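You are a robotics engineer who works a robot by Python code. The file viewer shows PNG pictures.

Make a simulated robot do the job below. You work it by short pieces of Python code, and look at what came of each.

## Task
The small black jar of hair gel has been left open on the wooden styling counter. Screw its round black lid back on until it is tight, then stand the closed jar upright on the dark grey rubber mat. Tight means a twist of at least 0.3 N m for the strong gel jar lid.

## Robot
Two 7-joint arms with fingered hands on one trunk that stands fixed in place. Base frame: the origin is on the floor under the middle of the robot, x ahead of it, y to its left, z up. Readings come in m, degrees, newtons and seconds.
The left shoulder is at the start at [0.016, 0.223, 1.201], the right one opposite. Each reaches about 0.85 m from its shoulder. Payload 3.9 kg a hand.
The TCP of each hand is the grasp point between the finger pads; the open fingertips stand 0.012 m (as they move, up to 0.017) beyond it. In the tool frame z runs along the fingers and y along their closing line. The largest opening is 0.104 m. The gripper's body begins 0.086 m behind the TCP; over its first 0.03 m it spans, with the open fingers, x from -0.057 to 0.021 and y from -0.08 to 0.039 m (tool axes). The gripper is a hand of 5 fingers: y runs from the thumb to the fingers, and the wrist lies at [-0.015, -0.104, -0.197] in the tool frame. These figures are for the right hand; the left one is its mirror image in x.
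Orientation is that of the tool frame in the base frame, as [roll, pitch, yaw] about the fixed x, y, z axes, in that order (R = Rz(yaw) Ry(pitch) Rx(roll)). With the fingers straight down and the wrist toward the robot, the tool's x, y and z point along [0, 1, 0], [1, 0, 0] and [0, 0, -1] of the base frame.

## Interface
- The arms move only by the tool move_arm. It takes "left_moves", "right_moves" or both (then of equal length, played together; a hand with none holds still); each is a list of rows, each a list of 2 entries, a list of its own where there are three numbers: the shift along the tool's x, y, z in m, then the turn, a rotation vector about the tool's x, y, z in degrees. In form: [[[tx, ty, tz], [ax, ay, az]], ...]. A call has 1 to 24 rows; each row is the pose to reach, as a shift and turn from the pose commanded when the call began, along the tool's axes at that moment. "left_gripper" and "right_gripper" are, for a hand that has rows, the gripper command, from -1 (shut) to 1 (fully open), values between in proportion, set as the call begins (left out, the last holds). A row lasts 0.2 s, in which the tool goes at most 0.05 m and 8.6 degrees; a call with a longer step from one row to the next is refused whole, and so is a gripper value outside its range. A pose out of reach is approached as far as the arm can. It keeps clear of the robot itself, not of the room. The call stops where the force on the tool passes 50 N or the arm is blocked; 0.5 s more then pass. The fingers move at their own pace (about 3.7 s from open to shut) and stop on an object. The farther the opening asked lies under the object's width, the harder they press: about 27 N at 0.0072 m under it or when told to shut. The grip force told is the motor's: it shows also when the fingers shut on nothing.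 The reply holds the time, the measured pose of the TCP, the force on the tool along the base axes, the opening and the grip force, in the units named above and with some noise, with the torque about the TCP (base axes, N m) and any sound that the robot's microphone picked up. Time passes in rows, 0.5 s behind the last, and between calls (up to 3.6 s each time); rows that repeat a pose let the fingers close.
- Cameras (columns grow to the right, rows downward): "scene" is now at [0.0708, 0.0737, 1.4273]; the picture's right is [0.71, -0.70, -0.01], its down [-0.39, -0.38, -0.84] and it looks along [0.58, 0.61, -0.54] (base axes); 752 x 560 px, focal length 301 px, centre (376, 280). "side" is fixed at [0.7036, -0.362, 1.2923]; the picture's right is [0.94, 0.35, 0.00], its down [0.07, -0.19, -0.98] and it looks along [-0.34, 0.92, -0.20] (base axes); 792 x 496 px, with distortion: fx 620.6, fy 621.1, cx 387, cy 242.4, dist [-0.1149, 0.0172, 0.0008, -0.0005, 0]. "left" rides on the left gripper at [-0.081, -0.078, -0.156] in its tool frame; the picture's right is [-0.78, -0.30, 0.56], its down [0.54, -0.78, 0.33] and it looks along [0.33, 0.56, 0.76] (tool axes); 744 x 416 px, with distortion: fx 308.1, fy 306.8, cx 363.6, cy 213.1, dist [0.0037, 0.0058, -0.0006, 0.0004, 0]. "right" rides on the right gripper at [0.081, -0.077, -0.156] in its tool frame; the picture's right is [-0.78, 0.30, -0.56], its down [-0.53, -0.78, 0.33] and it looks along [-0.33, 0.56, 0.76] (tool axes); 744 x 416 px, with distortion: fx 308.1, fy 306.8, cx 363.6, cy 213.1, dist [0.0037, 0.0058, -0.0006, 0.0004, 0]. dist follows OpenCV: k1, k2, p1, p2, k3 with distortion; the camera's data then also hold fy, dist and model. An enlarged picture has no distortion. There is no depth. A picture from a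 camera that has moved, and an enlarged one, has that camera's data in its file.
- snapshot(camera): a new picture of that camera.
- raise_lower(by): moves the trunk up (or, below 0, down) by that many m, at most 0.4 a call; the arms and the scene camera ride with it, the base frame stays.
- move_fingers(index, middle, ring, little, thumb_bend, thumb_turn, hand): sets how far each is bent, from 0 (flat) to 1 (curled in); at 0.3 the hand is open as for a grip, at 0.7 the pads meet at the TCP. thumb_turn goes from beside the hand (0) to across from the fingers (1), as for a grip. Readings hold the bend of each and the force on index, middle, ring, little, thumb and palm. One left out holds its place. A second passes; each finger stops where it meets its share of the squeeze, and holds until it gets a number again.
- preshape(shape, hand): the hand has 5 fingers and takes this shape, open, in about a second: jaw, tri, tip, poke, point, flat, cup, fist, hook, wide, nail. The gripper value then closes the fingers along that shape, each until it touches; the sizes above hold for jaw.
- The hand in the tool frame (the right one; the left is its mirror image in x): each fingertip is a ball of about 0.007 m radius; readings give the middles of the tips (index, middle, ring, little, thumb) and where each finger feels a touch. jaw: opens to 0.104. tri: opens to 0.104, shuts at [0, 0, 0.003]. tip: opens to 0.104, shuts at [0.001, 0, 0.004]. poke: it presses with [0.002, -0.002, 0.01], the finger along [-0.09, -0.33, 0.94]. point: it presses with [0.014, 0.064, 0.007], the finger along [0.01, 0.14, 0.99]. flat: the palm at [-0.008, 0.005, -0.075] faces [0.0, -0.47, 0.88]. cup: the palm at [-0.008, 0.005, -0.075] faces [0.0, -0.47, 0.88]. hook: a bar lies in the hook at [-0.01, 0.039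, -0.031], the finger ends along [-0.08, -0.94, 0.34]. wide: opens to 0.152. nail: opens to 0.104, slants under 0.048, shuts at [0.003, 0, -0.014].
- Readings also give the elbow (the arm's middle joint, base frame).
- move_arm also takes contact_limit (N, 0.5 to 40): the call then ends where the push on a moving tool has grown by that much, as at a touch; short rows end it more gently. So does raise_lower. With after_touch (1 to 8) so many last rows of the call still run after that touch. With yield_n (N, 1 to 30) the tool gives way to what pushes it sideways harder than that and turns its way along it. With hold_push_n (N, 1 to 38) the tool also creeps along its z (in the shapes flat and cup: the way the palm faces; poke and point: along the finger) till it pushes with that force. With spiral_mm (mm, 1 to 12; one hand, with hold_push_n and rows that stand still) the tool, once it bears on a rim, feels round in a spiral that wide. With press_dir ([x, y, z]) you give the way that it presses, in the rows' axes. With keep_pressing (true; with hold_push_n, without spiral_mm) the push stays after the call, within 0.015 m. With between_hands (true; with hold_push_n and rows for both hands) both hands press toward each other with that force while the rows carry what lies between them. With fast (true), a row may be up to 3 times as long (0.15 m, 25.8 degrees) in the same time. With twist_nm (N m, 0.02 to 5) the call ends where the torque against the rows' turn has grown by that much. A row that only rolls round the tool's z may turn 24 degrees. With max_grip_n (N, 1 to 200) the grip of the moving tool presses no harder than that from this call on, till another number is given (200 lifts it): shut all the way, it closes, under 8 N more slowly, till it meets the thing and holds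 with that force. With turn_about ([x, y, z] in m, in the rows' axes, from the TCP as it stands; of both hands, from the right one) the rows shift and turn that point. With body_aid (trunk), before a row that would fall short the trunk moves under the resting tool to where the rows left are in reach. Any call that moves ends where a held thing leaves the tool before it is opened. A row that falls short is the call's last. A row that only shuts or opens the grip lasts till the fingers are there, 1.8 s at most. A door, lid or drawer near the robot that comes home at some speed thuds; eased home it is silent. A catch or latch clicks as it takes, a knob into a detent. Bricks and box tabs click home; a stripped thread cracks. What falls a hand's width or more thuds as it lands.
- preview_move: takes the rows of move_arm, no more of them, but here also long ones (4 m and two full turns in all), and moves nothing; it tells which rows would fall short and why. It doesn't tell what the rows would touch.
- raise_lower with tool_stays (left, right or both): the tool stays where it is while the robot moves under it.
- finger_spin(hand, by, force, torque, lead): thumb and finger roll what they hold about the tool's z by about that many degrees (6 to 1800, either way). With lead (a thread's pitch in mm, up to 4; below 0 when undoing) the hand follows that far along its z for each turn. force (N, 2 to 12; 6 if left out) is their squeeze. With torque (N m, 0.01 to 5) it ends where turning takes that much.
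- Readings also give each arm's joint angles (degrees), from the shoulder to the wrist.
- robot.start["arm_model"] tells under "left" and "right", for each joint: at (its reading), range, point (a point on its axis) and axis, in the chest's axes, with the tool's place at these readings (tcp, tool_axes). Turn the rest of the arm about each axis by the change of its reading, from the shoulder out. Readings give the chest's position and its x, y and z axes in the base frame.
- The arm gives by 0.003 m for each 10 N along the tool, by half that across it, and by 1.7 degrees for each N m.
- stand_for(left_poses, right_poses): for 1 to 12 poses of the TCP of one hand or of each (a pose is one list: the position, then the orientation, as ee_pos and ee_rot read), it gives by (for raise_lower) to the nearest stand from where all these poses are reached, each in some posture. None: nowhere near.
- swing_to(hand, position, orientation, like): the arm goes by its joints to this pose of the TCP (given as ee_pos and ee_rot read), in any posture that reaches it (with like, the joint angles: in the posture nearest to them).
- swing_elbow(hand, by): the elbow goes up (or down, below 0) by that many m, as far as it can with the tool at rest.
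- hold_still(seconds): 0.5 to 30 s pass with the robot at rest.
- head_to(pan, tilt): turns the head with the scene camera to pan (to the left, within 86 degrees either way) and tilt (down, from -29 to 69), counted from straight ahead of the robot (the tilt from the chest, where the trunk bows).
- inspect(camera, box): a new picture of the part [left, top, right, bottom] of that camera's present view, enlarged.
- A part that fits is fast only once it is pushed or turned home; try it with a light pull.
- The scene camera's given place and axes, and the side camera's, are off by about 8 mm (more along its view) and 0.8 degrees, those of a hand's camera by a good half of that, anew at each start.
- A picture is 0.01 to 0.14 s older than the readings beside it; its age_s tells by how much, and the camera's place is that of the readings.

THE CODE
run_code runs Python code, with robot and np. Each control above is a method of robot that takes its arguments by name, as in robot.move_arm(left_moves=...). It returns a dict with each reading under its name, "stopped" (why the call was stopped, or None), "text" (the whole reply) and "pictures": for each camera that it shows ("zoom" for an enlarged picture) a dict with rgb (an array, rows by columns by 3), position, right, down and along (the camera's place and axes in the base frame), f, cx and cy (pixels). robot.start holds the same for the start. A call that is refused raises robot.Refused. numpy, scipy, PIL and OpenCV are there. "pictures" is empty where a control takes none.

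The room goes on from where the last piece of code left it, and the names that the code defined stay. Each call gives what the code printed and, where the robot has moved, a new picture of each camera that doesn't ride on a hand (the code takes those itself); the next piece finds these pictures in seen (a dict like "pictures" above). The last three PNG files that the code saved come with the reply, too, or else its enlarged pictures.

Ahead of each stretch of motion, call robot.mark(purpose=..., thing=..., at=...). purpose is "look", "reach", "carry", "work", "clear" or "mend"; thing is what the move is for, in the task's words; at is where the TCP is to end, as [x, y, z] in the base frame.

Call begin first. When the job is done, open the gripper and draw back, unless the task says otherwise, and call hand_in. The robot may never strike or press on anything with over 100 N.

Request:
begin()

```text
The code runs in /workdir/runs/start0.
clock: 0.0
left_ee_pos: [0.3439, 0.456, 1.2064]
left_ee_rot: [-180.0, 0.2, 89.9]
left_contact_force: [0.1, -0.9, 0.0]
left_moment: [0.0, 0.01, 0.02]
left_finger_gap: 0.104
left_grip_force: 0.1
left_shape: jaw
left_bend: [0.3, 0.3, 0.3, 0.3, 0.3, 0.97]
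left_finger forces: [0.0, 0.1, 0.0, 0.0, 0.0, 0.1]
left_fingertips: [[-0.0055, 0.0573, 0.0035], [0.0105, 0.059, 0.0038], [0.0276, 0.0593, -0.0001], [0.0426, 0.0568, -0.0187], [-0.0004, -0.0588, 0.0016]]
left_joint angles: [22.4, 86.0, 24.2, 111.2, 89.4, -99.2, 19.7]
left_elbow: [0.0384, 0.5509, 1.194]
right_ee_pos: [0.3647, 0.0615, 1.2094]
right_ee_rot: [-179.9, 0.0, 90.0]
right_contact_force: [0.2, 0.3, -0.3]
right_moment: [-0.01, -0.01, 0.02]
right_finger_gap: 0.1036
right_grip_force: 0.0
right_shape: jaw
right_bend: [0.3, 0.3, 0.3, 0.3, 0.3, 0.97]
right_finger forces: [0.1, 0.0, 0.0, 0.0, 0.0, 0.0]
right_fingertips: [[0.006, 0.0574, 0.0028], [-0.0115, 0.0589, 0.0037], [-0.0286, 0.0592, -0.0002], [-0.0425, 0.0568, -0.0191], [0.0, -0.0591, 0.0017]]
right_joint angles: [124.2, 9.4, -82.3, 104.9, -92.1, 97.7, -84.9]
right_elbow: [0.2877, -0.2559, 1.3811]
trunk travel left (down, up): [-0.315, 0.076]
chest position: [-0.0233, 0.0028, 1.2009]
chest axes: [[0.9997, -0.0003, -0.0226], [0.0002, 1.0, -0.0023], [0.0226, 0.0023, 0.9997]]
head pan, tilt: [45.6, 31.7]
at 0 s; pictures: scene, side
```

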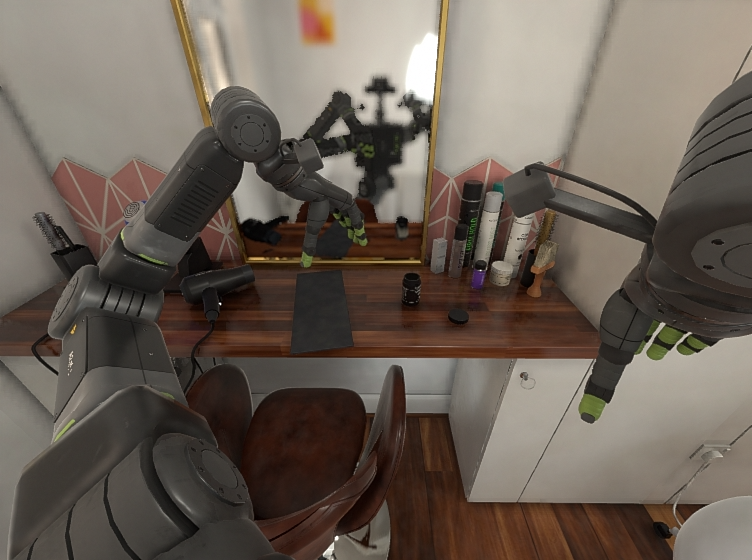

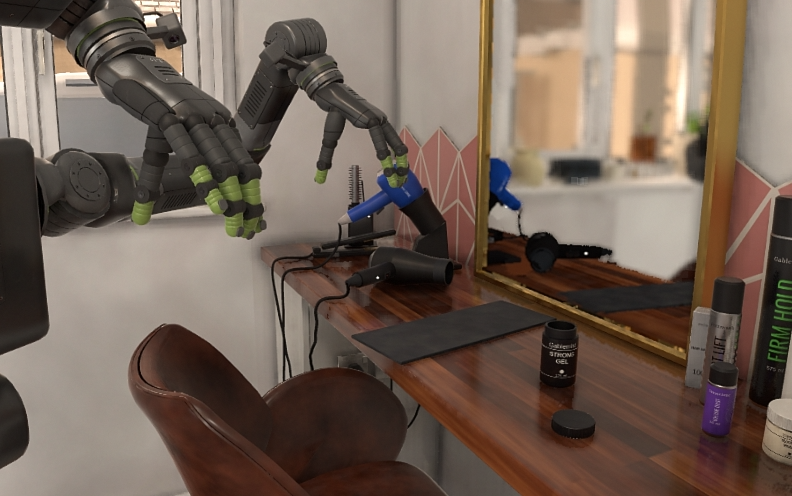

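```python
import numpy as np, cv2, json
from PIL import Image
S=robot.start
print(S.keys())
for k,p in S['pictures'].items():
    print(k,{a:(b if a!='rgb' else b.shape) for a,b in p.items()})
print(json.dumps(S['arm_model'],default=lambda x:np.array(x).tolist()))
z1=robot.inspect(camera='scene',box=[380,255,492,339]); 
z2=robot.inspect(camera='side',box=[460,305,680,445])
z3=robot.inspect(camera='scene',box=[270,250,420,362])
for z in (z1,z2,z3):
    print({a:(b if a!='rgb' else b.shape) for a,b in z['pictures']['zoom'].items()})
print(z1['text'])
```

```text
dict_keys(['stopped', 'text', 'clock', 'left_ee_pos', 'left_ee_rot', 'left_contact_force', 'left_moment', 'left_finger_gap', 'left_grip_force', 'left_shape', 'left_bend', 'left_finger forces', 'left_fingertips', 'left_joint angles', 'left_elbow', 'right_ee_pos', 'right_ee_rot', 'right_contact_force', 'right_moment', 'right_finger_gap', 'right_grip_force', 'right_shape', 'right_bend', 'right_finger forces', 'right_fingertips', 'right_joint angles', 'right_elbow', 'trunk travel left (down, up)', 'chest position', 'chest axes', 'head pan, tilt', 'pictures', 'arm_model'])
scene {'position': array([0.0708, 0.0737, 1.4273]), 'right': array([ 0.7139, -0.7001, -0.0145]), 'down': array([-0.3865, -0.3768, -0.8418]), 'along': array([ 0.5839,  0.6066, -0.5396]), 'f': 301.0, 'cx': 376.0, 'cy': 280.0, 'age_s': 0.025, 'rgb': (560, 752, 3)}
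right {'position': array([0.2869, 0.1423, 1.3661]), 'right': array([ 0.2969, -0.7758,  0.5569]), 'down': array([-0.7776, -0.5349, -0.3305]), 'along': array([ 0.5543, -0.3348, -0.762 ]), 'f': 308.1, 'cx': 363.6, 'cy': 213.1, 'fy': 306.8, 'dist': array([ 0.0037,  0.0058, -0.0006,  0.0004,  0.    ]), 'model': 'radial', 'age_s': 0.044, 'rgb': (416, 744, 3)}
left {'position': array([0.2666, 0.3756, 1.3628]), 'right': array([-0.2978, -0.7756, -0.5566]), 'down': array([-0.7766,  0.5359, -0.3313]), 'along': array([ 0.5553,  0.3335, -0.7618]), 'f': 308.1, 'cx': 363.6, 'cy': 213.1, 'fy': 306.8, 'dist': array([ 0.0037,  0.0058, -0.0006,  0.0004,  0.    ]), 'model': 'radial', 'age_s': 0.041, 'rgb': (416, 744, 3)}
side {'position': array([ 0.7036, -0.362 ,  1.2923]), 'right': array([0.9365, 0.3507, 0.    ]), 'down': array([ 0.0715, -0.191 , -0.979 ]), 'along': array([-0.3434,  0.9168, -0.204 ]), 'f': 620.6, 'cx': 387.0, 'cy': 242.4, 'fy': 621.1, 'dist': array([-0.1149,  0.0172,  0.0008, -0.0005,  0.    ]), 'model': 'radial', 'age_s': 0.051, 'rgb': (496, 792, 3)}
{"left": {"at": [22.45, 86.01, 24.22, 111.17, 89.36, -99.18, 19.69], "range": [[-66.0, 170.0], [-23.0, 147.0], [-147.0, 147.0], [2.0, 144.0], [-164.0, 164.0], [-115.0, 115.0], [-172.0, 172.0]], "point": [[0.0398, 0.1508, 0.001], [0.0398, 0.2203, 0.0011], [0.0424, 0.3183, -0.005], [0.0622, 0.5477, -0.0047], [0.1287, 0.534, 0.0672], [0.2584, 0.4651, 0.2111], [0.2925, 0.4652, 0.1679]], "axis": [[0.0001, -1.0, -0.0023], [0.9242, -0.0008, 0.382], [-0.0266, -0.9977, 0.0621], [0.7266, -0.0619, -0.6842], [-0.6306, 0.3353, -0.7], [-0.2646, -0.9407, -0.2122], [-0.6196, -0.0027, 0.7849]], "slides": [false, false, false, false, false, false, false], "tcp": [0.3672, 0.4508, 0.0162], "tool_axes": [[0.0002, 1.0, 0.0036], [0.9997, -0.0002, 0.0225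], [0.0225, 0.0036, -0.9997]]}, "right": {"at": [124.19, 9.4, -82.34, 104.89, -92.07, 97.73, -84.86], "range": [[-66.0, 170.0], [-23.0, 147.0], [-147.0, 147.0], [2.0, 144.0], [-164.0, 164.0], [-115.0, 115.0], [-172.0, 172.0]], "point": [[0.0398, -0.1563, 0.0003], [0.0398, -0.2258, 0.0001], [0.12, -0.242, 0.0546], [0.3083, -0.2602, 0.1857], [0.3096, -0.1628, 0.2027], [0.2782, 0.0401, 0.2139], [0.3122, 0.0402, 0.1707]], "axis": [[0.0001, -1.0, -0.0023], [0.5621, 0.0019, -0.8271], [0.816, -0.1645, 0.5542], [-0.5751, -0.1334, 0.8071], [-0.1528, 0.9868, 0.0542], [-0.7824, -0.0873, -0.6166], [0.6188, 0.0027, -0.7855]], "slides": [false, false, false, false, false, false, false], "tcp": [0.3868, 0.0557, 0.019], "tool_axes": [[0.0002, 1.0, 0.0036], [0.9998, -0.0002, 0.0215], [0.0215, 0.0036, -0.9998]]}}
{'position': array([0.0708, 0.0737, 1.4273]), 'right': array([ 0.7139, -0.7001, -0.0145]), 'down': array([-0.3865, -0.3768, -0.8418]), 'along': array([ 0.5839,  0.6066, -0.5396]), 'f': 2006.7, 'cx': -24.0, 'cy': 166.7, 'age_s': 0.025, 'rgb': (560, 752, 3)}
{'position': array([ 0.7036, -0.362 ,  1.2923]), 'right': array([0.9365, 0.3507, 0.    ]), 'down': array([ 0.0715, -0.191 , -0.979 ]), 'along': array([-0.3434,  0.9168, -0.204 ]), 'f': 2093.6, 'cx': -241.9, 'cy': -211.7, 'age_s': 0.051, 'rgb': (498, 792, 3)}
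{'position': array([0.0708, 0.0737, 1.4273]), 'right': array([ 0.7139, -0.7001, -0.0145]), 'down': array([-0.3865, -0.3768, -0.8418]), 'along': array([ 0.5839,  0.6066, -0.5396]), 'f': 1505.0, 'cx': 531.0, 'cy': 150.0, 'age_s': 0.025, 'rgb': (560, 752, 3)}
6.67 times; it has an f, cx and cy of its own
at 0 s; pictures: 002_zoom.png, 003_zoom.png, 004_zoom.png
```

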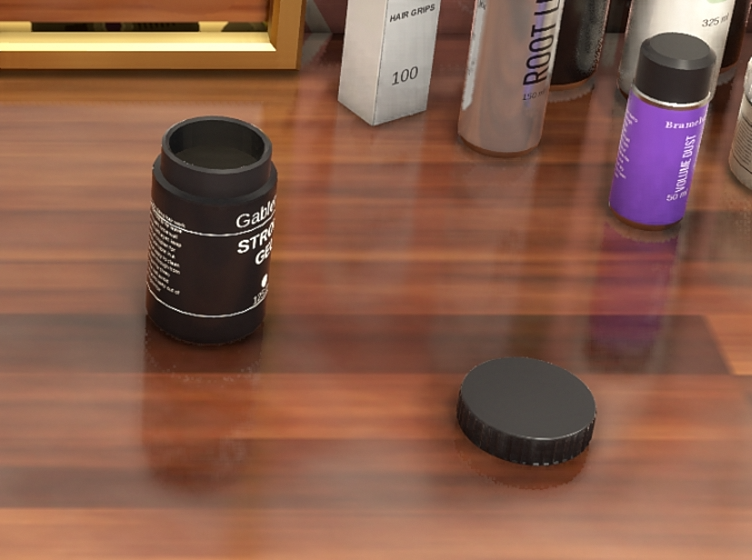

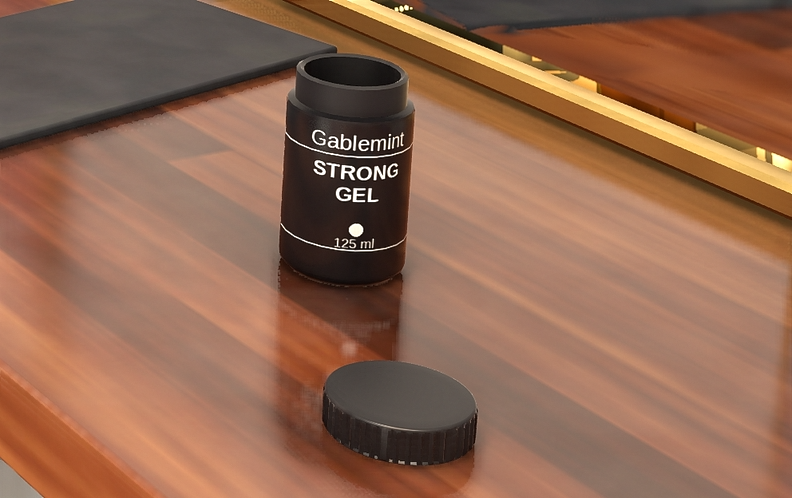

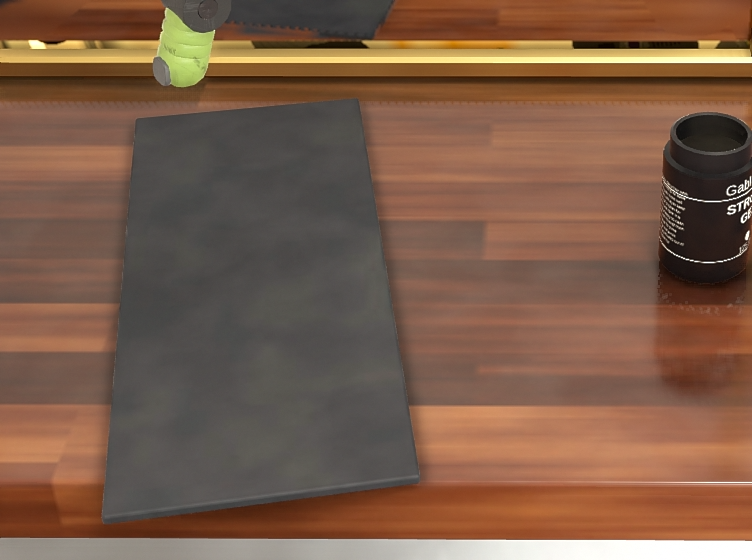

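```python
from scipy.spatial.transform import Rotation as Rot
from scipy.optimize import least_squares
np.set_printoptions(precision=4,suppress=True,linewidth=150)
def ray(p,uv):
    u,v=uv; fy=p.get('fy',p['f'])
    if 'dist' in p:
        K=np.array([[p['f'],0,p['cx']],[0,fy,p['cy']],[0,0,1.]])
        x,y=cv2.undistortPoints(np.array([[[u,v]]],float),K,np.array(p['dist'],float))[0,0]
    else: x,y=(u-p['cx'])/p['f'],(v-p['cy'])/fy
    d=x*np.array(p['right'])+y*np.array(p['down'])+np.array(p['along'])
    return np.array(p['position'],float),d/np.linalg.norm(d)
def proj(p,X):
    X=np.atleast_2d(X)-p['position']; R=np.array([p['right'],p['down'],p['along']])
    c=X@R.T; fy=p.get('fy',p['f'])
    K=np.array([[p['f'],0,p['cx']],[0,fy,p['cy']],[0,0,1.]])
    return cv2.projectPoints(c,np.zeros(3),np.zeros(3),K,np.array(p.get('dist',np.zeros(5)),float))[0][:,0]
def tri(obs):
    A=np.zeros((3,3));b=np.zeros(3);rs=[ray(p,uv) for p,uv in obs]
    for o,d in rs:
        M=np.eye(3)-np.outer(d,d);A+=M;b+=M@o
    X=np.linalg.solve(A,b)
    return X,[round(float(np.linalg.norm(np.cross(X-o,d))),4) for o,d in rs]
def onz(p,uv,z):
    o,d=ray(p,uv);return o+d*(z-o[2])/d[2]
Z1,Z2,Z3=[z['pictures']['zoom'] for z in (z1,z2,z3)]
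P0=S['pictures']
print('jar top',tri([(Z1,(216,145)),(Z2,(352.5,71))]))
print('lid top',tri([(Z1,(527,398)),(Z2,(400,396))]))
for a,b in [((358,99),(503,300)),((419,478),(398,362)),((103,516),(352,335))]:
    print('mat',tri([(Z3,a),(P0['side'],b)]))
print('mat',tri([(Z3,(358,99)),(Z2,(336,46))]))
print('mat',tri([(Z3,(136,119)),(P0['side'],(503,300))]))
Image.fromarray(P0['left']['rgb']).save('l.png');Image.fromarray(P0['right']['rgb']).save('r.png')
```

```text
jar top (array([0.64  , 0.5189, 0.9862]), [0.0074, 0.0074])
lid top (array([0.6728, 0.3786, 0.9118]), [0.0075, 0.0075])
mat (array([0.5285, 0.6963, 0.9711]), [0.0027, 0.0027])
mat (array([0.3975, 0.4947, 0.9072]), [0.0053, 0.0053])
mat (array([0.2783, 0.5853, 0.9046]), [0.0062, 0.0062])
mat (array([0.6106, 0.8054, 0.9026]), [0.0074, 0.0074])
mat (array([0.4902, 0.8974, 0.9   ]), [0.0074, 0.0074])
at 0 s; pictures: l.png, r.png
```

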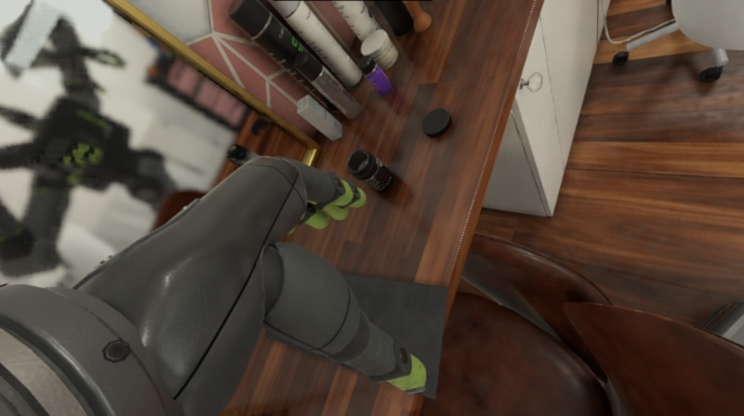

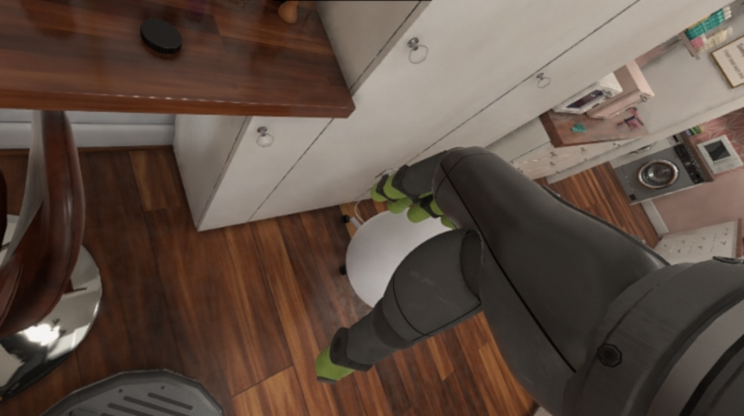

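```python
z4=robot.inspect(camera='left',box=[320,100,500,200]); Z4=z4['pictures']['zoom']
z5=robot.inspect(camera='right',box=[100,5,224,75]); Z5=z5['pictures']['zoom']
z6=robot.inspect(camera='left',box=[260,260,530,412]); Z6=z6['pictures']['zoom']
for z in (Z4,Z5,Z6):
    print({a:(b if a!='rgb' else b.shape) for a,b in z.items()})
```

```text
{'position': array([0.2666, 0.3756, 1.3628]), 'right': array([-0.2978, -0.7756, -0.5566]), 'down': array([-0.7766,  0.5359, -0.3313]), 'along': array([ 0.5553,  0.3335, -0.7618]), 'f': 1275.1, 'cx': 180.2, 'cy': 470.2, 'age_s': 0.041, 'rgb': (417, 744, 3)}
{'position': array([0.2869, 0.1423, 1.3661]), 'right': array([ 0.2969, -0.7758,  0.5569]), 'down': array([-0.7776, -0.5349, -0.3305]), 'along': array([ 0.5543, -0.3348, -0.762 ]), 'f': 1825.8, 'cx': 1558.5, 'cy': 1231.2, 'age_s': 0.044, 'rgb': (417, 744, 3)}
{'position': array([0.2666, 0.3756, 1.3628]), 'right': array([-0.2978, -0.7756, -0.5566]), 'down': array([-0.7766,  0.5359, -0.3313]), 'along': array([ 0.5553,  0.3335, -0.7618]), 'f': 843.2, 'cx': 286.5, 'cy': -129.0, 'age_s': 0.041, 'rgb': (417, 744, 3)}
at 0 s; pictures: 005_zoom.png, 006_zoom.png, 007_zoom.png
```

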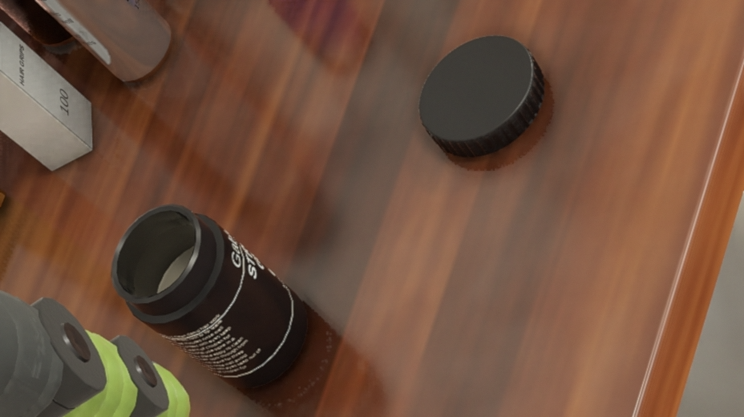

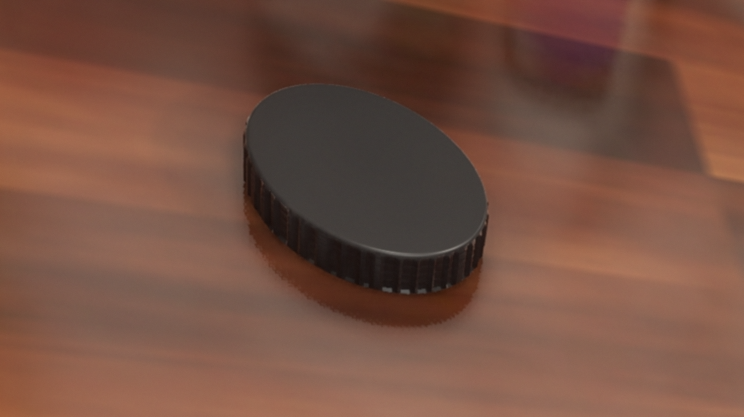

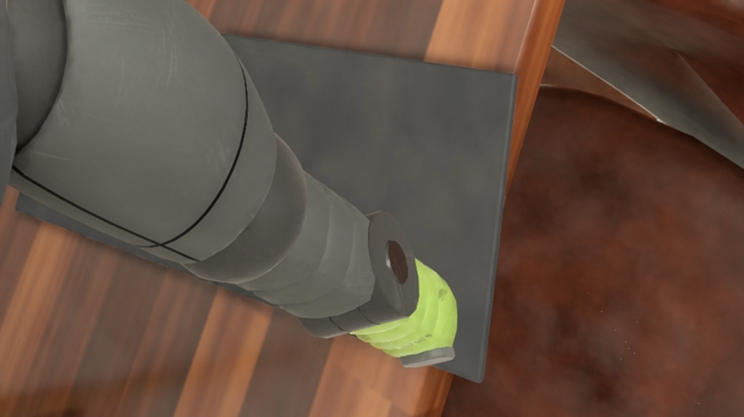

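```python
obs={
'jar':[('scene',Z1,(216,145)),('side',Z2,(352.5,71)),('left',Z4,(156,254.5))],
'lid':[('scene',Z1,(527,398)),('side',Z2,(400,396)),('left',Z4,(476.5,89)),('right',Z5,(366,170))],
'matFR':[('scene',Z3,(358,99)),('side',Z2,(336,46))],
'matFL':[('scene',Z3,(136,119)),('side',P0['side'],(503,300))],
'matNR':[('scene',Z3,(419,476)),('side',P0['side'],(398,362)),('left',Z6,(515,74))],
'matNL':[('scene',Z3,(103,516)),('side',P0['side'],(352,335)),('left',Z6,(481,382))],
'box':[('scene',Z1,(373,126)),('left',Z4,(52,171))],
'box2':[('scene',Z1,(427,111)),('left',Z4,(93,149))],
'plank':[('scene',Z1,(731,374)),('right',Z5,(708,176))],
}
cams=['scene','side','left','right'];sig={'scene':(.008,.8),'side':(.008,.8),'left':(.0045,.45),'right':(.0045,.45)}
def adj(p,c):
    q=dict(p);R=Rot.from_rotvec(c[3:]).as_matrix()
    q['position']=p['position']+c[:3]
    for k in('right','down','along'):q[k]=R@p[k]
    return q
names=list(obs)
X0=np.array([tri([(p,uv) for _,p,uv in obs[n]])[0] for n in names])
def res(x):
    C=x[:24].reshape(4,6);X=x[24:].reshape(-1,3);r=[]
    for i,c in enumerate(cams): r+=list(C[i,:3]/sig[c][0]*1.5)+list(np.degrees(C[i,3:])/sig[c][1]*1.5)
    for n,Xn in zip(names,X):
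        for c,p,uv in obs[n]:
            r+=list((proj(adj(p,C[cams.index(c)]),Xn)[0]-uv)/1.2)
    zs=[X[names.index(n)][2] for n in('matFR','matFL','matNR','matNL')]
    r+=list((np.array(zs)-np.mean(zs))/.0005)
    r+=[(X[names.index(n)][2]-np.mean(zs)+.004)/.001 for n in('box','box2','plank')]
    return np.array(r)
s=least_squares(res,np.r_[np.zeros(24),X0.ravel()],x_scale=.01)
C=s.x[:24].reshape(4,6);XX=dict(zip(names,s.x[24:].reshape(-1,3)))
print(s.cost);print(C[:,:3],np.degrees(C[:,3:]))
for n in names:print(n,XX[n])
for nm,pos in [('lid',[.67,.38,.915]),('jar',[.64,.52,.99])]:
  for yaw in (90,120,135,150):
    for h in('left','right'):
        r=robot.stand_for(**{h+'_poses':[pos+[180,0,yaw]]})
        print(nm,yaw,h,r['text'])
```

```text
288.2749925200639
[[ 0.0135 -0.0278  0.011 ]
 [-0.0142  0.0043  0.0022]
 [-0.0041  0.008  -0.0005]
 [ 0.0043 -0.0006 -0.0036]] [[ 0.9026 -0.0596  1.662 ]
 [-0.1187 -1.0155 -0.3543]
 [-0.0221 -0.9879 -1.2538]
 [-0.0527 -0.2491  0.6149]]
jar [0.6406 0.5133 0.9968]
lid [0.6731 0.3722 0.9245]
matFR [0.6137 0.8205 0.904 ]
matFL [0.489  0.912  0.9032]
matNR [0.4067 0.4973 0.904 ]
matNL [0.281  0.5851 0.9033]
box [0.8485 0.5828 0.896 ]
box2 [0.8549 0.5576 0.8999]
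plank [0.7751 0.3347 0.9   ]
lid 90 left by: -0.2
lid 90 right by: None
lid 120 left by: -0.2
lid 120 right by: None
lid 135 left by: -0.2
lid 135 right by: None
lid 150 left by: -0.2
lid 150 right by: None
jar 90 left by: -0.2
jar 90 right by: None
jar 120 left by: -0.2
jar 120 right by: None
jar 135 left by: -0.2
jar 135 right by: None
jar 150 left by: -0.2
jar 150 right by: None
at 0 s; pictures: scene, side
```

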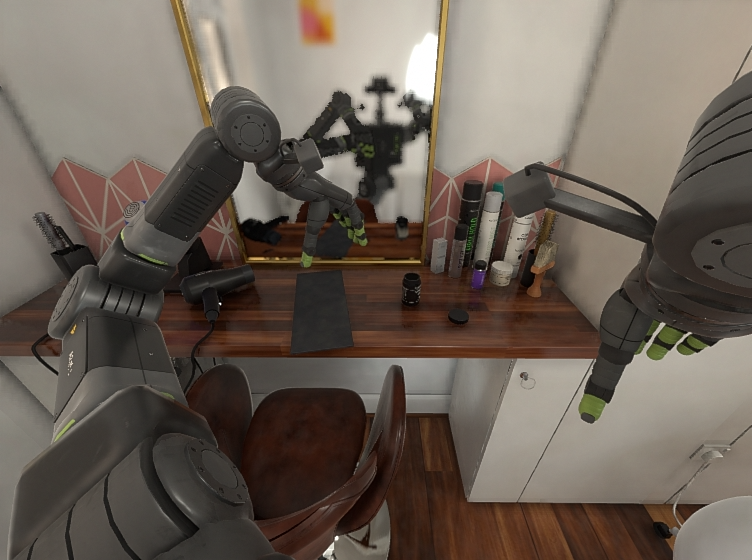

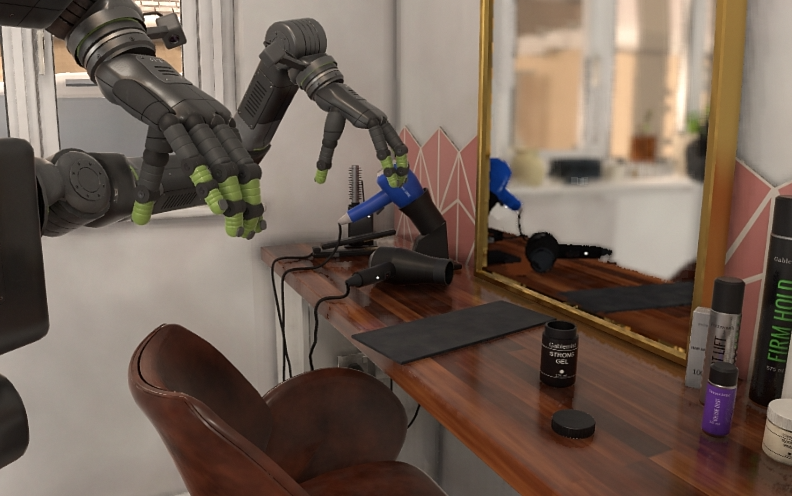

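```python
for n in names:
    print(n,[(c,(proj(adj(p,C[cams.index(c)]),XX[n])[0]-uv).round(1).tolist()) for c,p,uv in obs[n]], tri([(p,uv) for _,p,uv in obs[n]]))
za=robot.inspect(camera='side',box=[335,285,565,375]);Za=za['pictures']['zoom']
zb=robot.inspect(camera='side',box=[110,90,430,260]);Zb=zb['pictures']['zoom']
zc=robot.inspect(camera='side',box=[640,300,792,450]);Zc=zc['pictures']['zoom']
```

```text
jar [('scene', [2.2, 0.1]), ('side', [0.6, -1.6]), ('left', [0.5, 2.6])] (array([0.6397, 0.5162, 0.9874]), [0.0076, 0.0075, 0.0017])
lid [('scene', [1.1, -1.5]), ('side', [-1.7, -0.0]), ('left', [-2.9, 2.4]), ('right', [1.4, 0.9])] (array([0.6731, 0.3741, 0.9154]), [0.0096, 0.0064, 0.0025, 0.0045])
matFR [('scene', [-1.2, 1.5]), ('side', [1.1, 0.9])] (array([0.6106, 0.8054, 0.9026]), [0.0074, 0.0074])
matFL [('scene', [0.5, -0.5]), ('side', [-1.7, -1.7])] (array([0.4902, 0.8974, 0.9   ]), [0.0074, 0.0074])
matNR [('scene', [-1.6, 1.3]), ('side', [4.0, 3.4]), ('left', [0.1, -0.7])] (array([0.3979, 0.4926, 0.9086]), [0.0048, 0.0052, 0.0015])
matNL [('scene', [1.3, -1.3]), ('side', [-1.7, 1.1]), ('left', [0.2, 1.3])] (array([0.2767, 0.5799, 0.9066]), [0.0043, 0.0089, 0.0049])
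box [('scene', [0.5, -11.5]), ('left', [9.2, 4.3])] (array([0.9159, 0.6194, 0.8263]), [0.0041, 0.0041])
box2 [('scene', [-6.5, 10.1]), ('left', [-6.9, -11.0])] (array([0.8798, 0.5716, 0.8626]), [0.0072, 0.0072])
plank [('scene', [2.8, 1.9]), ('right', [-1.7, -1.2])] (array([0.8705, 0.3709, 0.8056]), [0.0021, 0.0021])
at 0 s; pictures: 025_zoom.png, 026_zoom.png, 027_zoom.png
```

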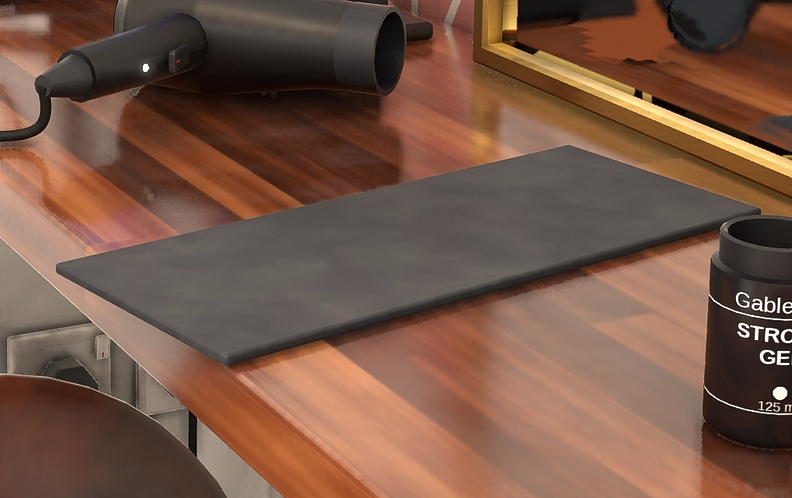

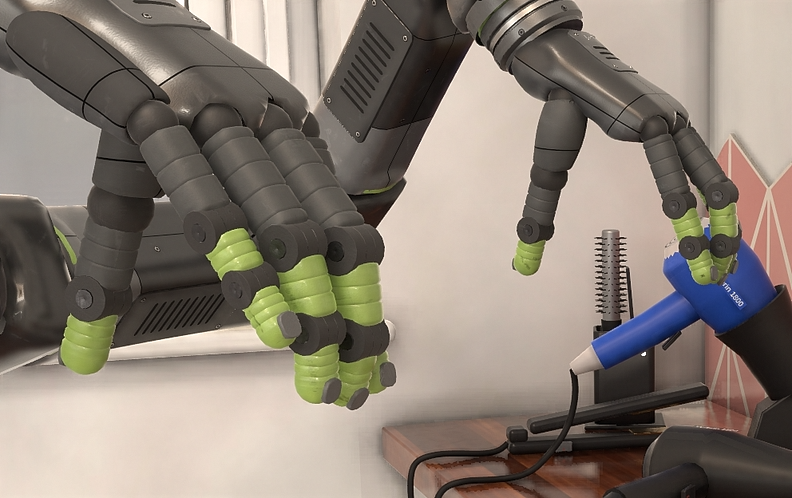

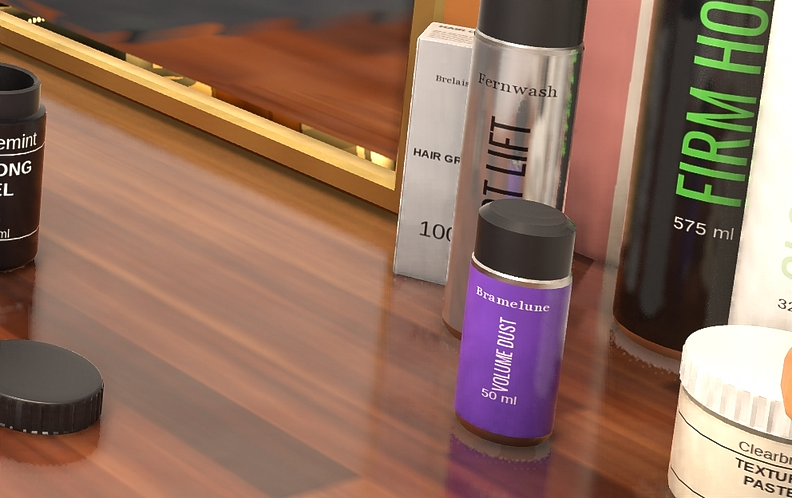

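```python
def Rof(r,h): return Rot.from_euler('xyz',r[h+'_ee_rot'],degrees=True).as_matrix()
def tips(r,h): return np.array(r[h+'_ee_pos'])+np.array(r[h+'_fingertips'])@Rof(r,h).T
obs={
'jar':[('scene',Z1,(216,145)),('side',Z2,(352.5,71)),('left',Z4,(156,254.5))],
'lid':[('scene',Z1,(527,398)),('side',Z2,(400,396)),('left',Z4,(476.5,89)),('right',Z5,(366,170))],
'matFR':[('scene',Z3,(358,99)),('side',Z2,(336,46))],
'matFL':[('scene',Z3,(136,119)),('side',Za,(569,146))],
'matNR':[('scene',Z3,(419,476)),('side',Za,(228,357)),('left',Z6,(515,74))],
'matNL':[('scene',Z3,(103,516)),('side',Za,(56,265)),('left',Z6,(481,382))],
'box':[('scene',Z1,(373,126)),('left',Z4,(93,149)),('side',Zc,(394,273))],
'box2':[('scene',Z1,(338,99)),('left',Z4,(52,171))],
'plank':[('scene',Z1,(731,374)),('right',Z5,(708,176))],
}
known=[('side',Zb,(85,352),tips(S,'right')[4],5),('side',Zb,(527,263),tips(S,'left')[4],3),('scene',Z3,(182,66),tips(S,'left')[4],5),('scene',P0['scene'],(589,412),tips(S,'right')[4],2.5)]
X0=np.array([tri([(p,uv) for _,p,uv in obs[n]])[0] for n in names])
def res2(x):
    C=x[:24].reshape(4,6);r=list(res(x))
    for c,p,uv,X,sg in known: r+=list((proj(adj(p,C[cams.index(c)]),X)[0]-uv)/sg)
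    return np.array(r)
s=least_squares(res2,np.r_[np.zeros(24),X0.ravel()],x_scale=.01)
C=s.x[:24].reshape(4,6);XX=dict(zip(names,s.x[24:].reshape(-1,3)))
print(s.cost,s.fun[-8:]);print(C[:,:3],np.degrees(C[:,3:]))
for n in names:print(n,XX[n],[(c,(proj(adj(p,C[cams.index(c)]),XX[n])[0]-uv).round(1).tolist()) for c,p,uv in obs[n]])
A1,A2,A4,A5=adj(Z1,C[0]),adj(Z2,C[1]),adj(Z4,C[2]),adj(Z5,C[3])
def circ(c,r,n=90,R=np.eye(3)):
    t=np.linspace(0,2*np.pi,n);return np.array(c)+np.c_[r*np.cos(t),r*np.sin(t),0*t]@R.T
def draw(p,curves,name,sc=1):
    im=np.ascontiguousarray(p['rgb']).copy()
    if sc!=1: im=cv2.resize(im,None,fx=sc,fy=sc,interpolation=cv2.INTER_CUBIC)
    for c in curves:
        for u,v in proj(p,c): cv2.circle(im,(int(round(u*sc)),int(round(v*sc))),1 if sc>1 else 0,(0,255,0),-1)
    Image.fromarray(im).save(name)
zt=XX['plank'][2];J=XX['jar'];L=XX['lid']
cv=[circ(J,.0245),circ([J[0],J[1],J[2]-.015],.028),circ([J[0],J[1],zt],.028),circ(L,.028),circ([L[0],L[1],zt],.028)]
draw(A1,cv,'a.png',2);draw(A2,cv,'b.png',2);draw(A4,cv,'c.png',2)
```

```text
7.673527486546717 [-0.1388  0.4169  0.1529 -0.6199 -0.2576 -0.8213 -0.2149 -0.2821]
[[ 0.0001  0.0009  0.0098]
 [-0.0032  0.0012  0.0009]
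 [ 0.0018  0.0016  0.0026]
 [ 0.0002  0.0018 -0.0003]] [[-0.0172 -0.6007  0.0286]
 [ 0.2316  0.1633  0.3123]
 [ 0.2082 -0.1813 -0.2144]
 [ 0.135   0.0021  0.2119]]
jar [0.635  0.5129 1.0006] [('scene', [-0.3, -0.3]), ('side', [-0.1, 0.3]), ('left', [0.1, -0.3])]
lid [0.6685 0.3736 0.927 ] [('scene', [-0.2, 0.3]), ('side', [-0.0, -0.2]), ('left', [-0.3, -0.0]), ('right', [0.2, 0.1])]
matFR [0.6045 0.7935 0.9196] [('scene', [-0.4, -0.3]), ('side', [0.1, 1.0])]
matFL [0.4832 0.878  0.9192] [('scene', [0.3, -0.0]), ('side', [-0.2, -0.6])]
matNR [0.3996 0.492  0.9193] [('scene', [0.2, -0.7]), ('side', [-0.3, 0.2]), ('left', [0.1, 0.3])]
matNL [0.2771 0.5753 0.9195] [('scene', [0.1, 0.9]), ('side', [0.4, -0.2]), ('left', [-0.3, 0.1])]
box [0.8155 0.5546 0.9149] [('scene', [0.2, -0.2]), ('left', [0.4, 0.2]), ('side', [0.1, -0.5])]
box2 [0.8236 0.5827 0.9154] [('scene', [-0.2, 0.3]), ('left', [-0.2, -0.3])]
plank [0.7562 0.3291 0.9154] [('scene', [0.5, 0.2]), ('right', [-0.3, -0.1])]
at 0 s; pictures: a.png, b.png, c.png
```

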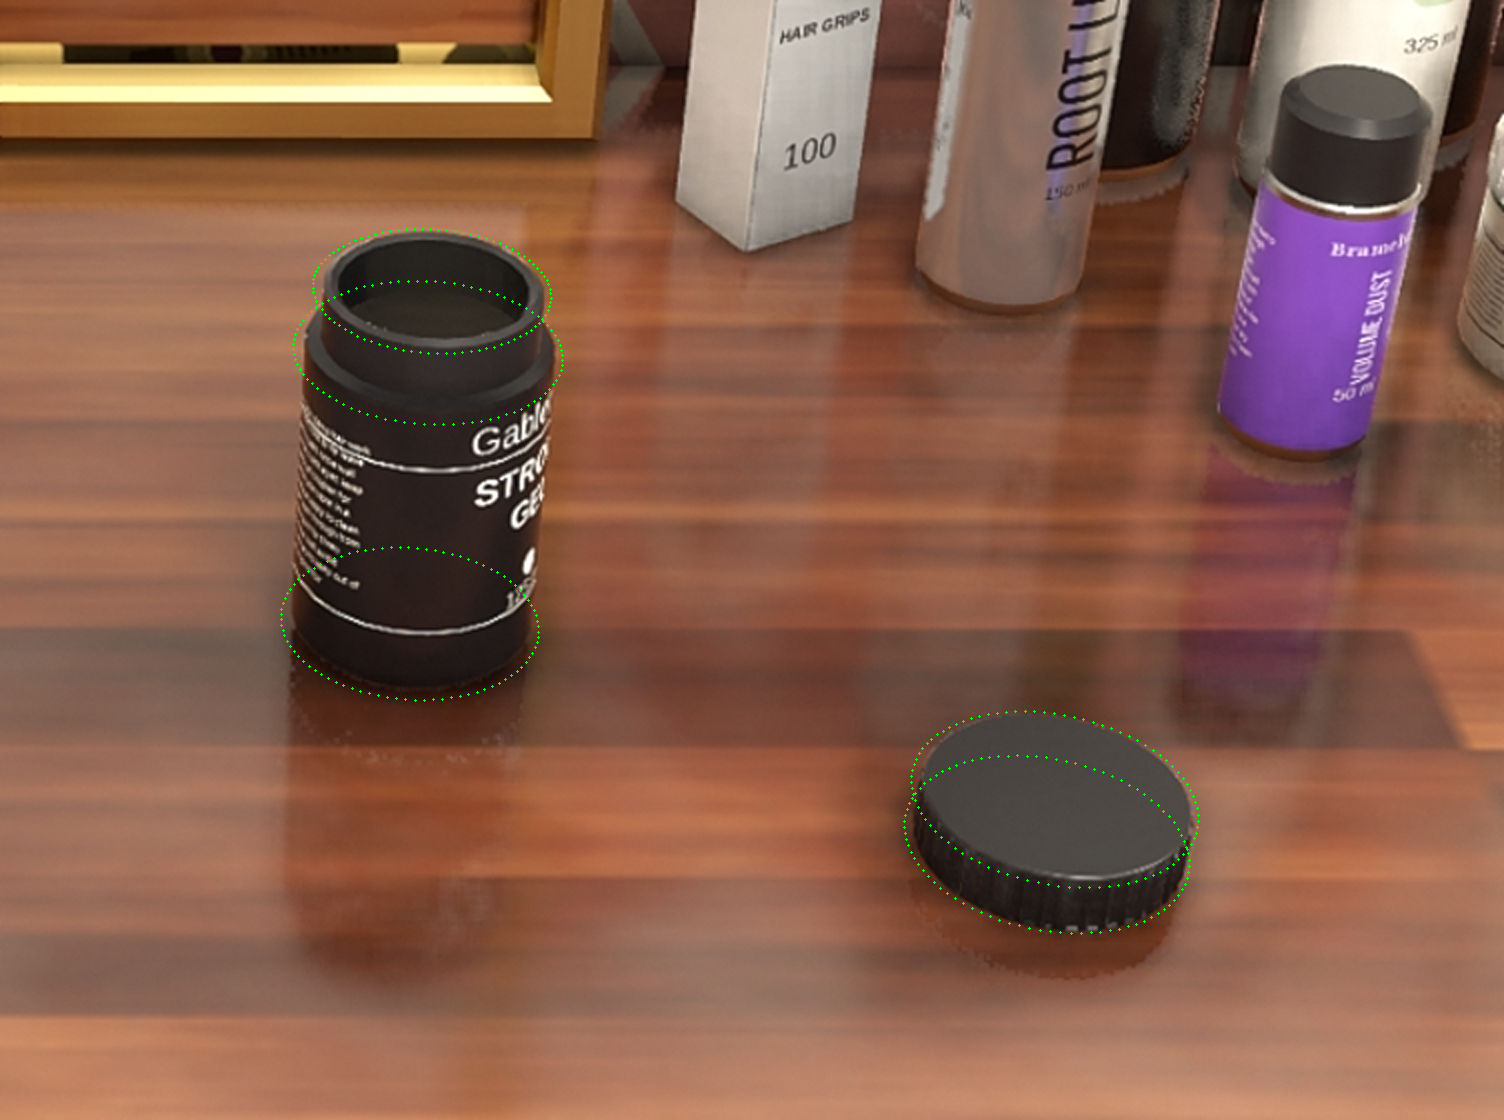

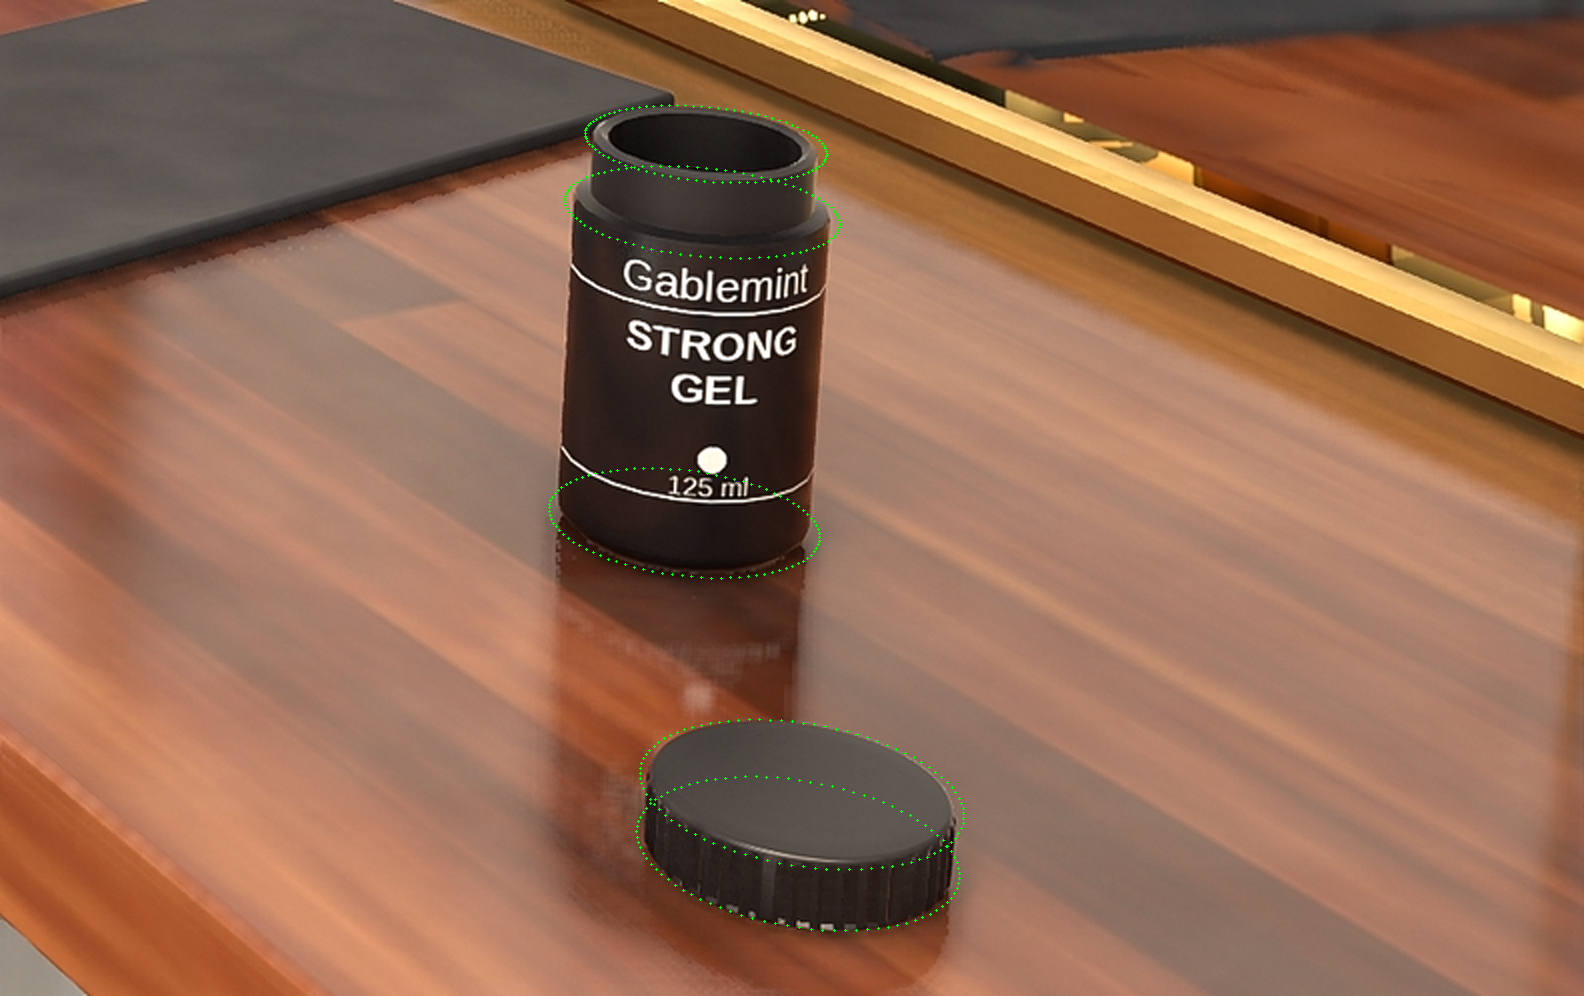

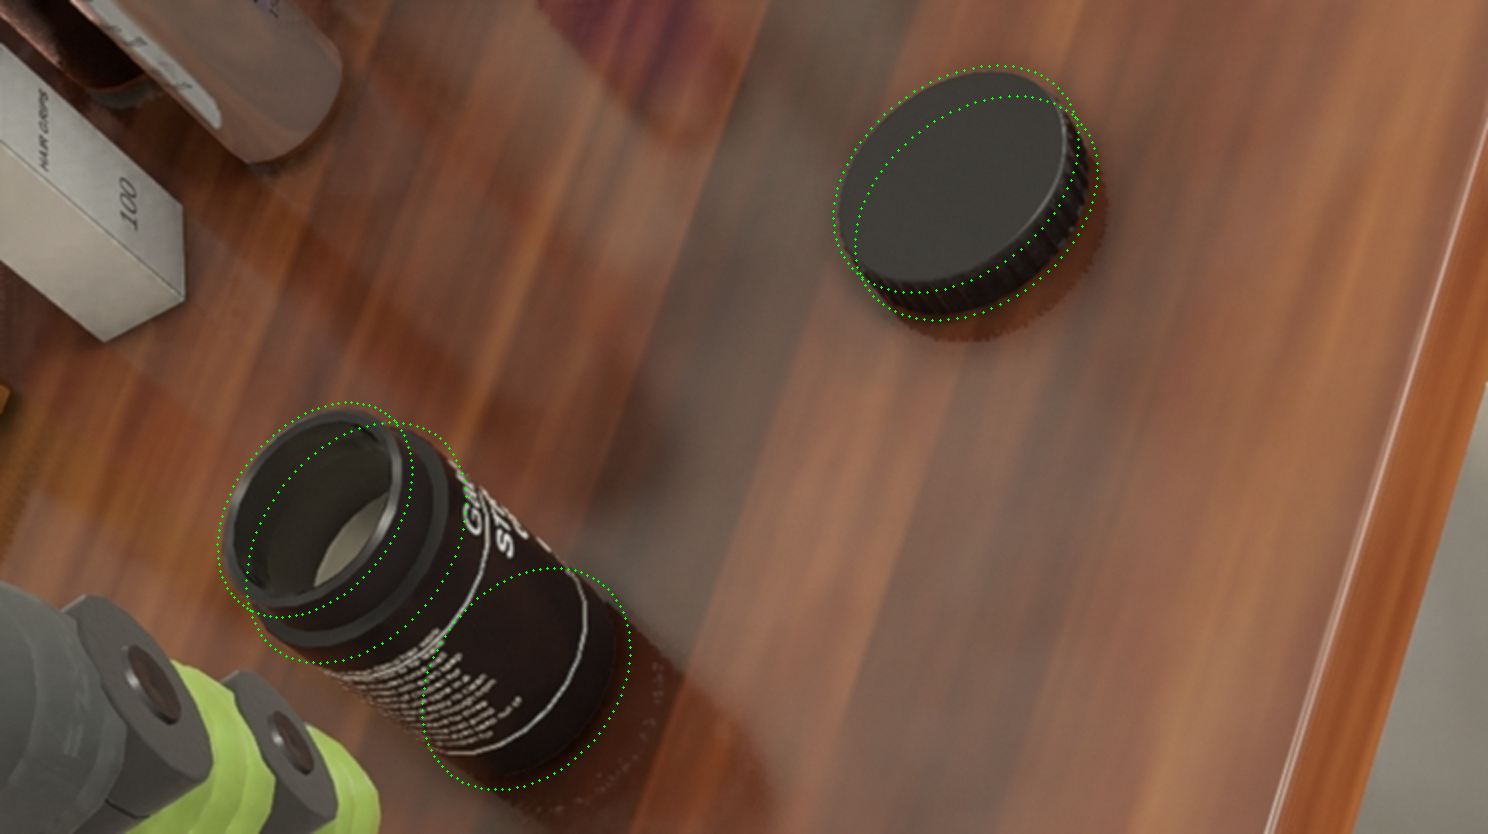

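```python
from scipy.spatial.transform import Slerp
def Rdown(yaw): return Rot.from_euler('xyz',[180,0,yaw],degrees=True).as_matrix()
def eul(R): return Rot.from_matrix(R).as_euler('xyz',degrees=True).tolist()
def rel(p0,R0,p,R): return [(R0.T@(np.array(p)-p0)).tolist(),np.degrees(Rot.from_matrix(R0.T@R).as_rotvec()).tolist()]
def pose(r,h): return np.array(r[h+'_ee_pos'],float),Rof(r,h)
pl,Rl=pose(S,'left');pr,Rr=pose(S,'right')
for nm,p in [('lid',[.6685,.3736,.933]),('jar',[.635,.513,1.01]),('mat',[.43,.66,1.01])]:
    for yaw in (45,90,135,180):
        print(nm,yaw,robot.preview_move(left_moves=[rel(pl,Rl,p,Rdown(yaw))])['text'], robot.stand_for(left_poses=[p+[180,0,yaw]])['text'])
def Rside(az,pitch=0):
    # right hand, index up: tool x up, z toward azimuth az
    z=np.array([np.cos(np.radians(az))*np.cos(np.radians(pitch)),np.sin(np.radians(az))*np.cos(np.radians(pitch)),-np.sin(np.radians(pitch))])
    y=np.array([np.sin(np.radians(az)),-np.cos(np.radians(az)),0]);return np.c_[np.cross(y,z),y,z]
for p in ([.635,.513,.965],[.58,.42,.97],[.54,.40,.97],[.5,.35,1.0]):
    for az in (50,70,85,100):
        print(p,az,robot.stand_for(right_poses=[p+eul(Rside(az))])['text'])
As=adj(P0['scene'],C[0]);Ad=adj(P0['side'],C[1]);Al=adj(P0['left'],C[2]);Ar=adj(P0['right'],C[3])
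for uv in [(200,346),(400,346),(598,346),(250,267),(425,267),(545,267)]: print(uv,onz(As,uv,.915))
```

```text
lid 45 left hand would fall short: row 1 (row 1: the arm is stretched; short by 0.008 m and 1.0 degrees; the last pose is in reach with the trunk moved by -0.05 m; with body_aid the robot looks for a place from which the rows are in reach)
left fingertips at the last pose, as now bent (base frame): [[0.706, 0.329, 0.93], [0.718, 0.34, 0.929], [0.731, 0.352, 0.933], [0.74, 0.364, 0.952], [0.627, 0.416, 0.932]] by: -0.2
lid 90 every row is in reach
left fingertips at the last pose, as now bent (base frame): [[0.727, 0.368, 0.931], [0.728, 0.385, 0.93], [0.729, 0.402, 0.934], [0.726, 0.417, 0.953], [0.61, 0.374, 0.932]] by: -0.2
lid 135 every row is in reach
left fingertips at the last pose, as now bent (base frame): [[0.714, 0.411, 0.931], [0.703, 0.424, 0.93], [0.691, 0.436, 0.934], [0.679, 0.445, 0.953], [0.627, 0.332, 0.931]] by: -0.2
lid 180 left hand would fall short: row 1 (row 1: the arm is stretched; short by 0.01 m and 2.0 degrees; the last pose is in reach with the trunk moved by -0.05 m; with body_aid the robot looks for a place from which the rows are in reach)
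left fingertips at the last pose, as now bent (base frame): [[0.675, 0.432, 0.931], [0.658, 0.433, 0.93], [0.641, 0.434, 0.934], [0.626, 0.431, 0.953], [0.669, 0.315, 0.931]] by: -0.2
jar 45 left hand would fall short: row 1 (row 1: the arm is stretched; short by 0.039 m and 5.0 degrees; no clear posture reaches the last pose from here; it does with the tool turned by [21.0, -21.0, 0.0] degrees about the base axes; with body_aid the robot looks for a place from which the rows are in reach)
left fingertips at the last pose, as now bent (base frame): [[0.672, 0.468, 1.008], [0.685, 0.479, 1.007], [0.698, 0.491, 1.011], [0.706, 0.503, 1.03], [0.594, 0.555, 1.009]] by: None
jar 90 every row is in reach
left fingertips at the last pose, as now bent (base frame): [[0.693, 0.507, 1.008], [0.694, 0.524, 1.007], [0.695, 0.541, 1.011], [0.692, 0.556, 1.03], [0.576, 0.513, 1.009]] by: -0.1
jar 135 every row is in reach
left fingertips at the last pose, as now bent (base frame): [[0.68, 0.55, 1.008], [0.669, 0.563, 1.007], [0.658, 0.575, 1.011], [0.645, 0.584, 1.03], [0.594, 0.471, 1.009]] by: -0.1
jar 180 every row is in reach
left fingertips at the last pose, as now bent (base frame): [[0.641, 0.571, 1.008], [0.624, 0.572, 1.007], [0.607, 0.573, 1.011], [0.592, 0.57, 1.03], [0.635, 0.454, 1.009]] by: None
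mat 45 every row is in reach
left fingertips at the last pose, as now bent (base frame): [[0.467, 0.615, 1.008], [0.48, 0.626, 1.007], [0.492, 0.637, 1.011], [0.501, 0.65, 1.031], [0.388, 0.701, 1.01]] by: None
mat 90 every row is in reach
left fingertips at the last pose, as now bent (base frame): [[0.488, 0.654, 1.009], [0.489, 0.671, 1.008], [0.49, 0.688, 1.012], [0.487, 0.703, 1.031], [0.371, 0.66, 1.01]] by: 0.0
mat 135 every row is in reach
left fingertips at the last pose, as now bent (base frame): [[0.475, 0.697, 1.009], [0.464, 0.709, 1.008], [0.453, 0.722, 1.012], [0.44, 0.73, 1.031], [0.388, 0.618, 1.009]] by: 0.0
mat 180 every row is in reach
left fingertips at the last pose, as now bent (base frame): [[0.436, 0.718, 1.009], [0.419, 0.719, 1.008], [0.402, 0.72, 1.012], [0.387, 0.717, 1.031], [0.43, 0.601, 1.009]] by: -0.1
solution.py:74: UserWarning: Gimbal lock detected. Setting third angle to zero since it is not possible to uniquely determine all angles.
[0.635, 0.513, 0.965] 50 by: None
[0.635, 0.513, 0.965] 70 by: None
[0.635, 0.513, 0.965] 85 by: None
[0.635, 0.513, 0.965] 100 by: None
[0.58, 0.42, 0.97] 50 by: None
[0.58, 0.42, 0.97] 70 by: None
[0.58, 0.42, 0.97] 85 by: None
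[0.58, 0.42, 0.97] 100 by: None
[0.54, 0.4, 0.97] 50 by: None
[0.54, 0.4, 0.97] 70 by: None
[0.54, 0.4, 0.97] 85 by: -0.2
[0.54, 0.4, 0.97] 100 by: -0.3
[0.5, 0.35, 1.0] 50 by: None
[0.5, 0.35, 1.0] 70 by: -0.2
[0.5, 0.35, 1.0] 85 by: -0.3
[0.5, 0.35, 1.0] 100 by: -0.2
(200, 346) [0.1357 0.7559 0.915 ]
(400, 346) [0.4796 0.4143 0.915 ]
(598, 346) [0.8159 0.0803 0.915 ]
(250, 267) [0.3946 1.0421 0.915 ]
(425, 267) [0.8273 0.6081 0.915 ]
(545, 267) [1.12   0.3145 0.915 ]
at 0 s; pictures: scene, side
```

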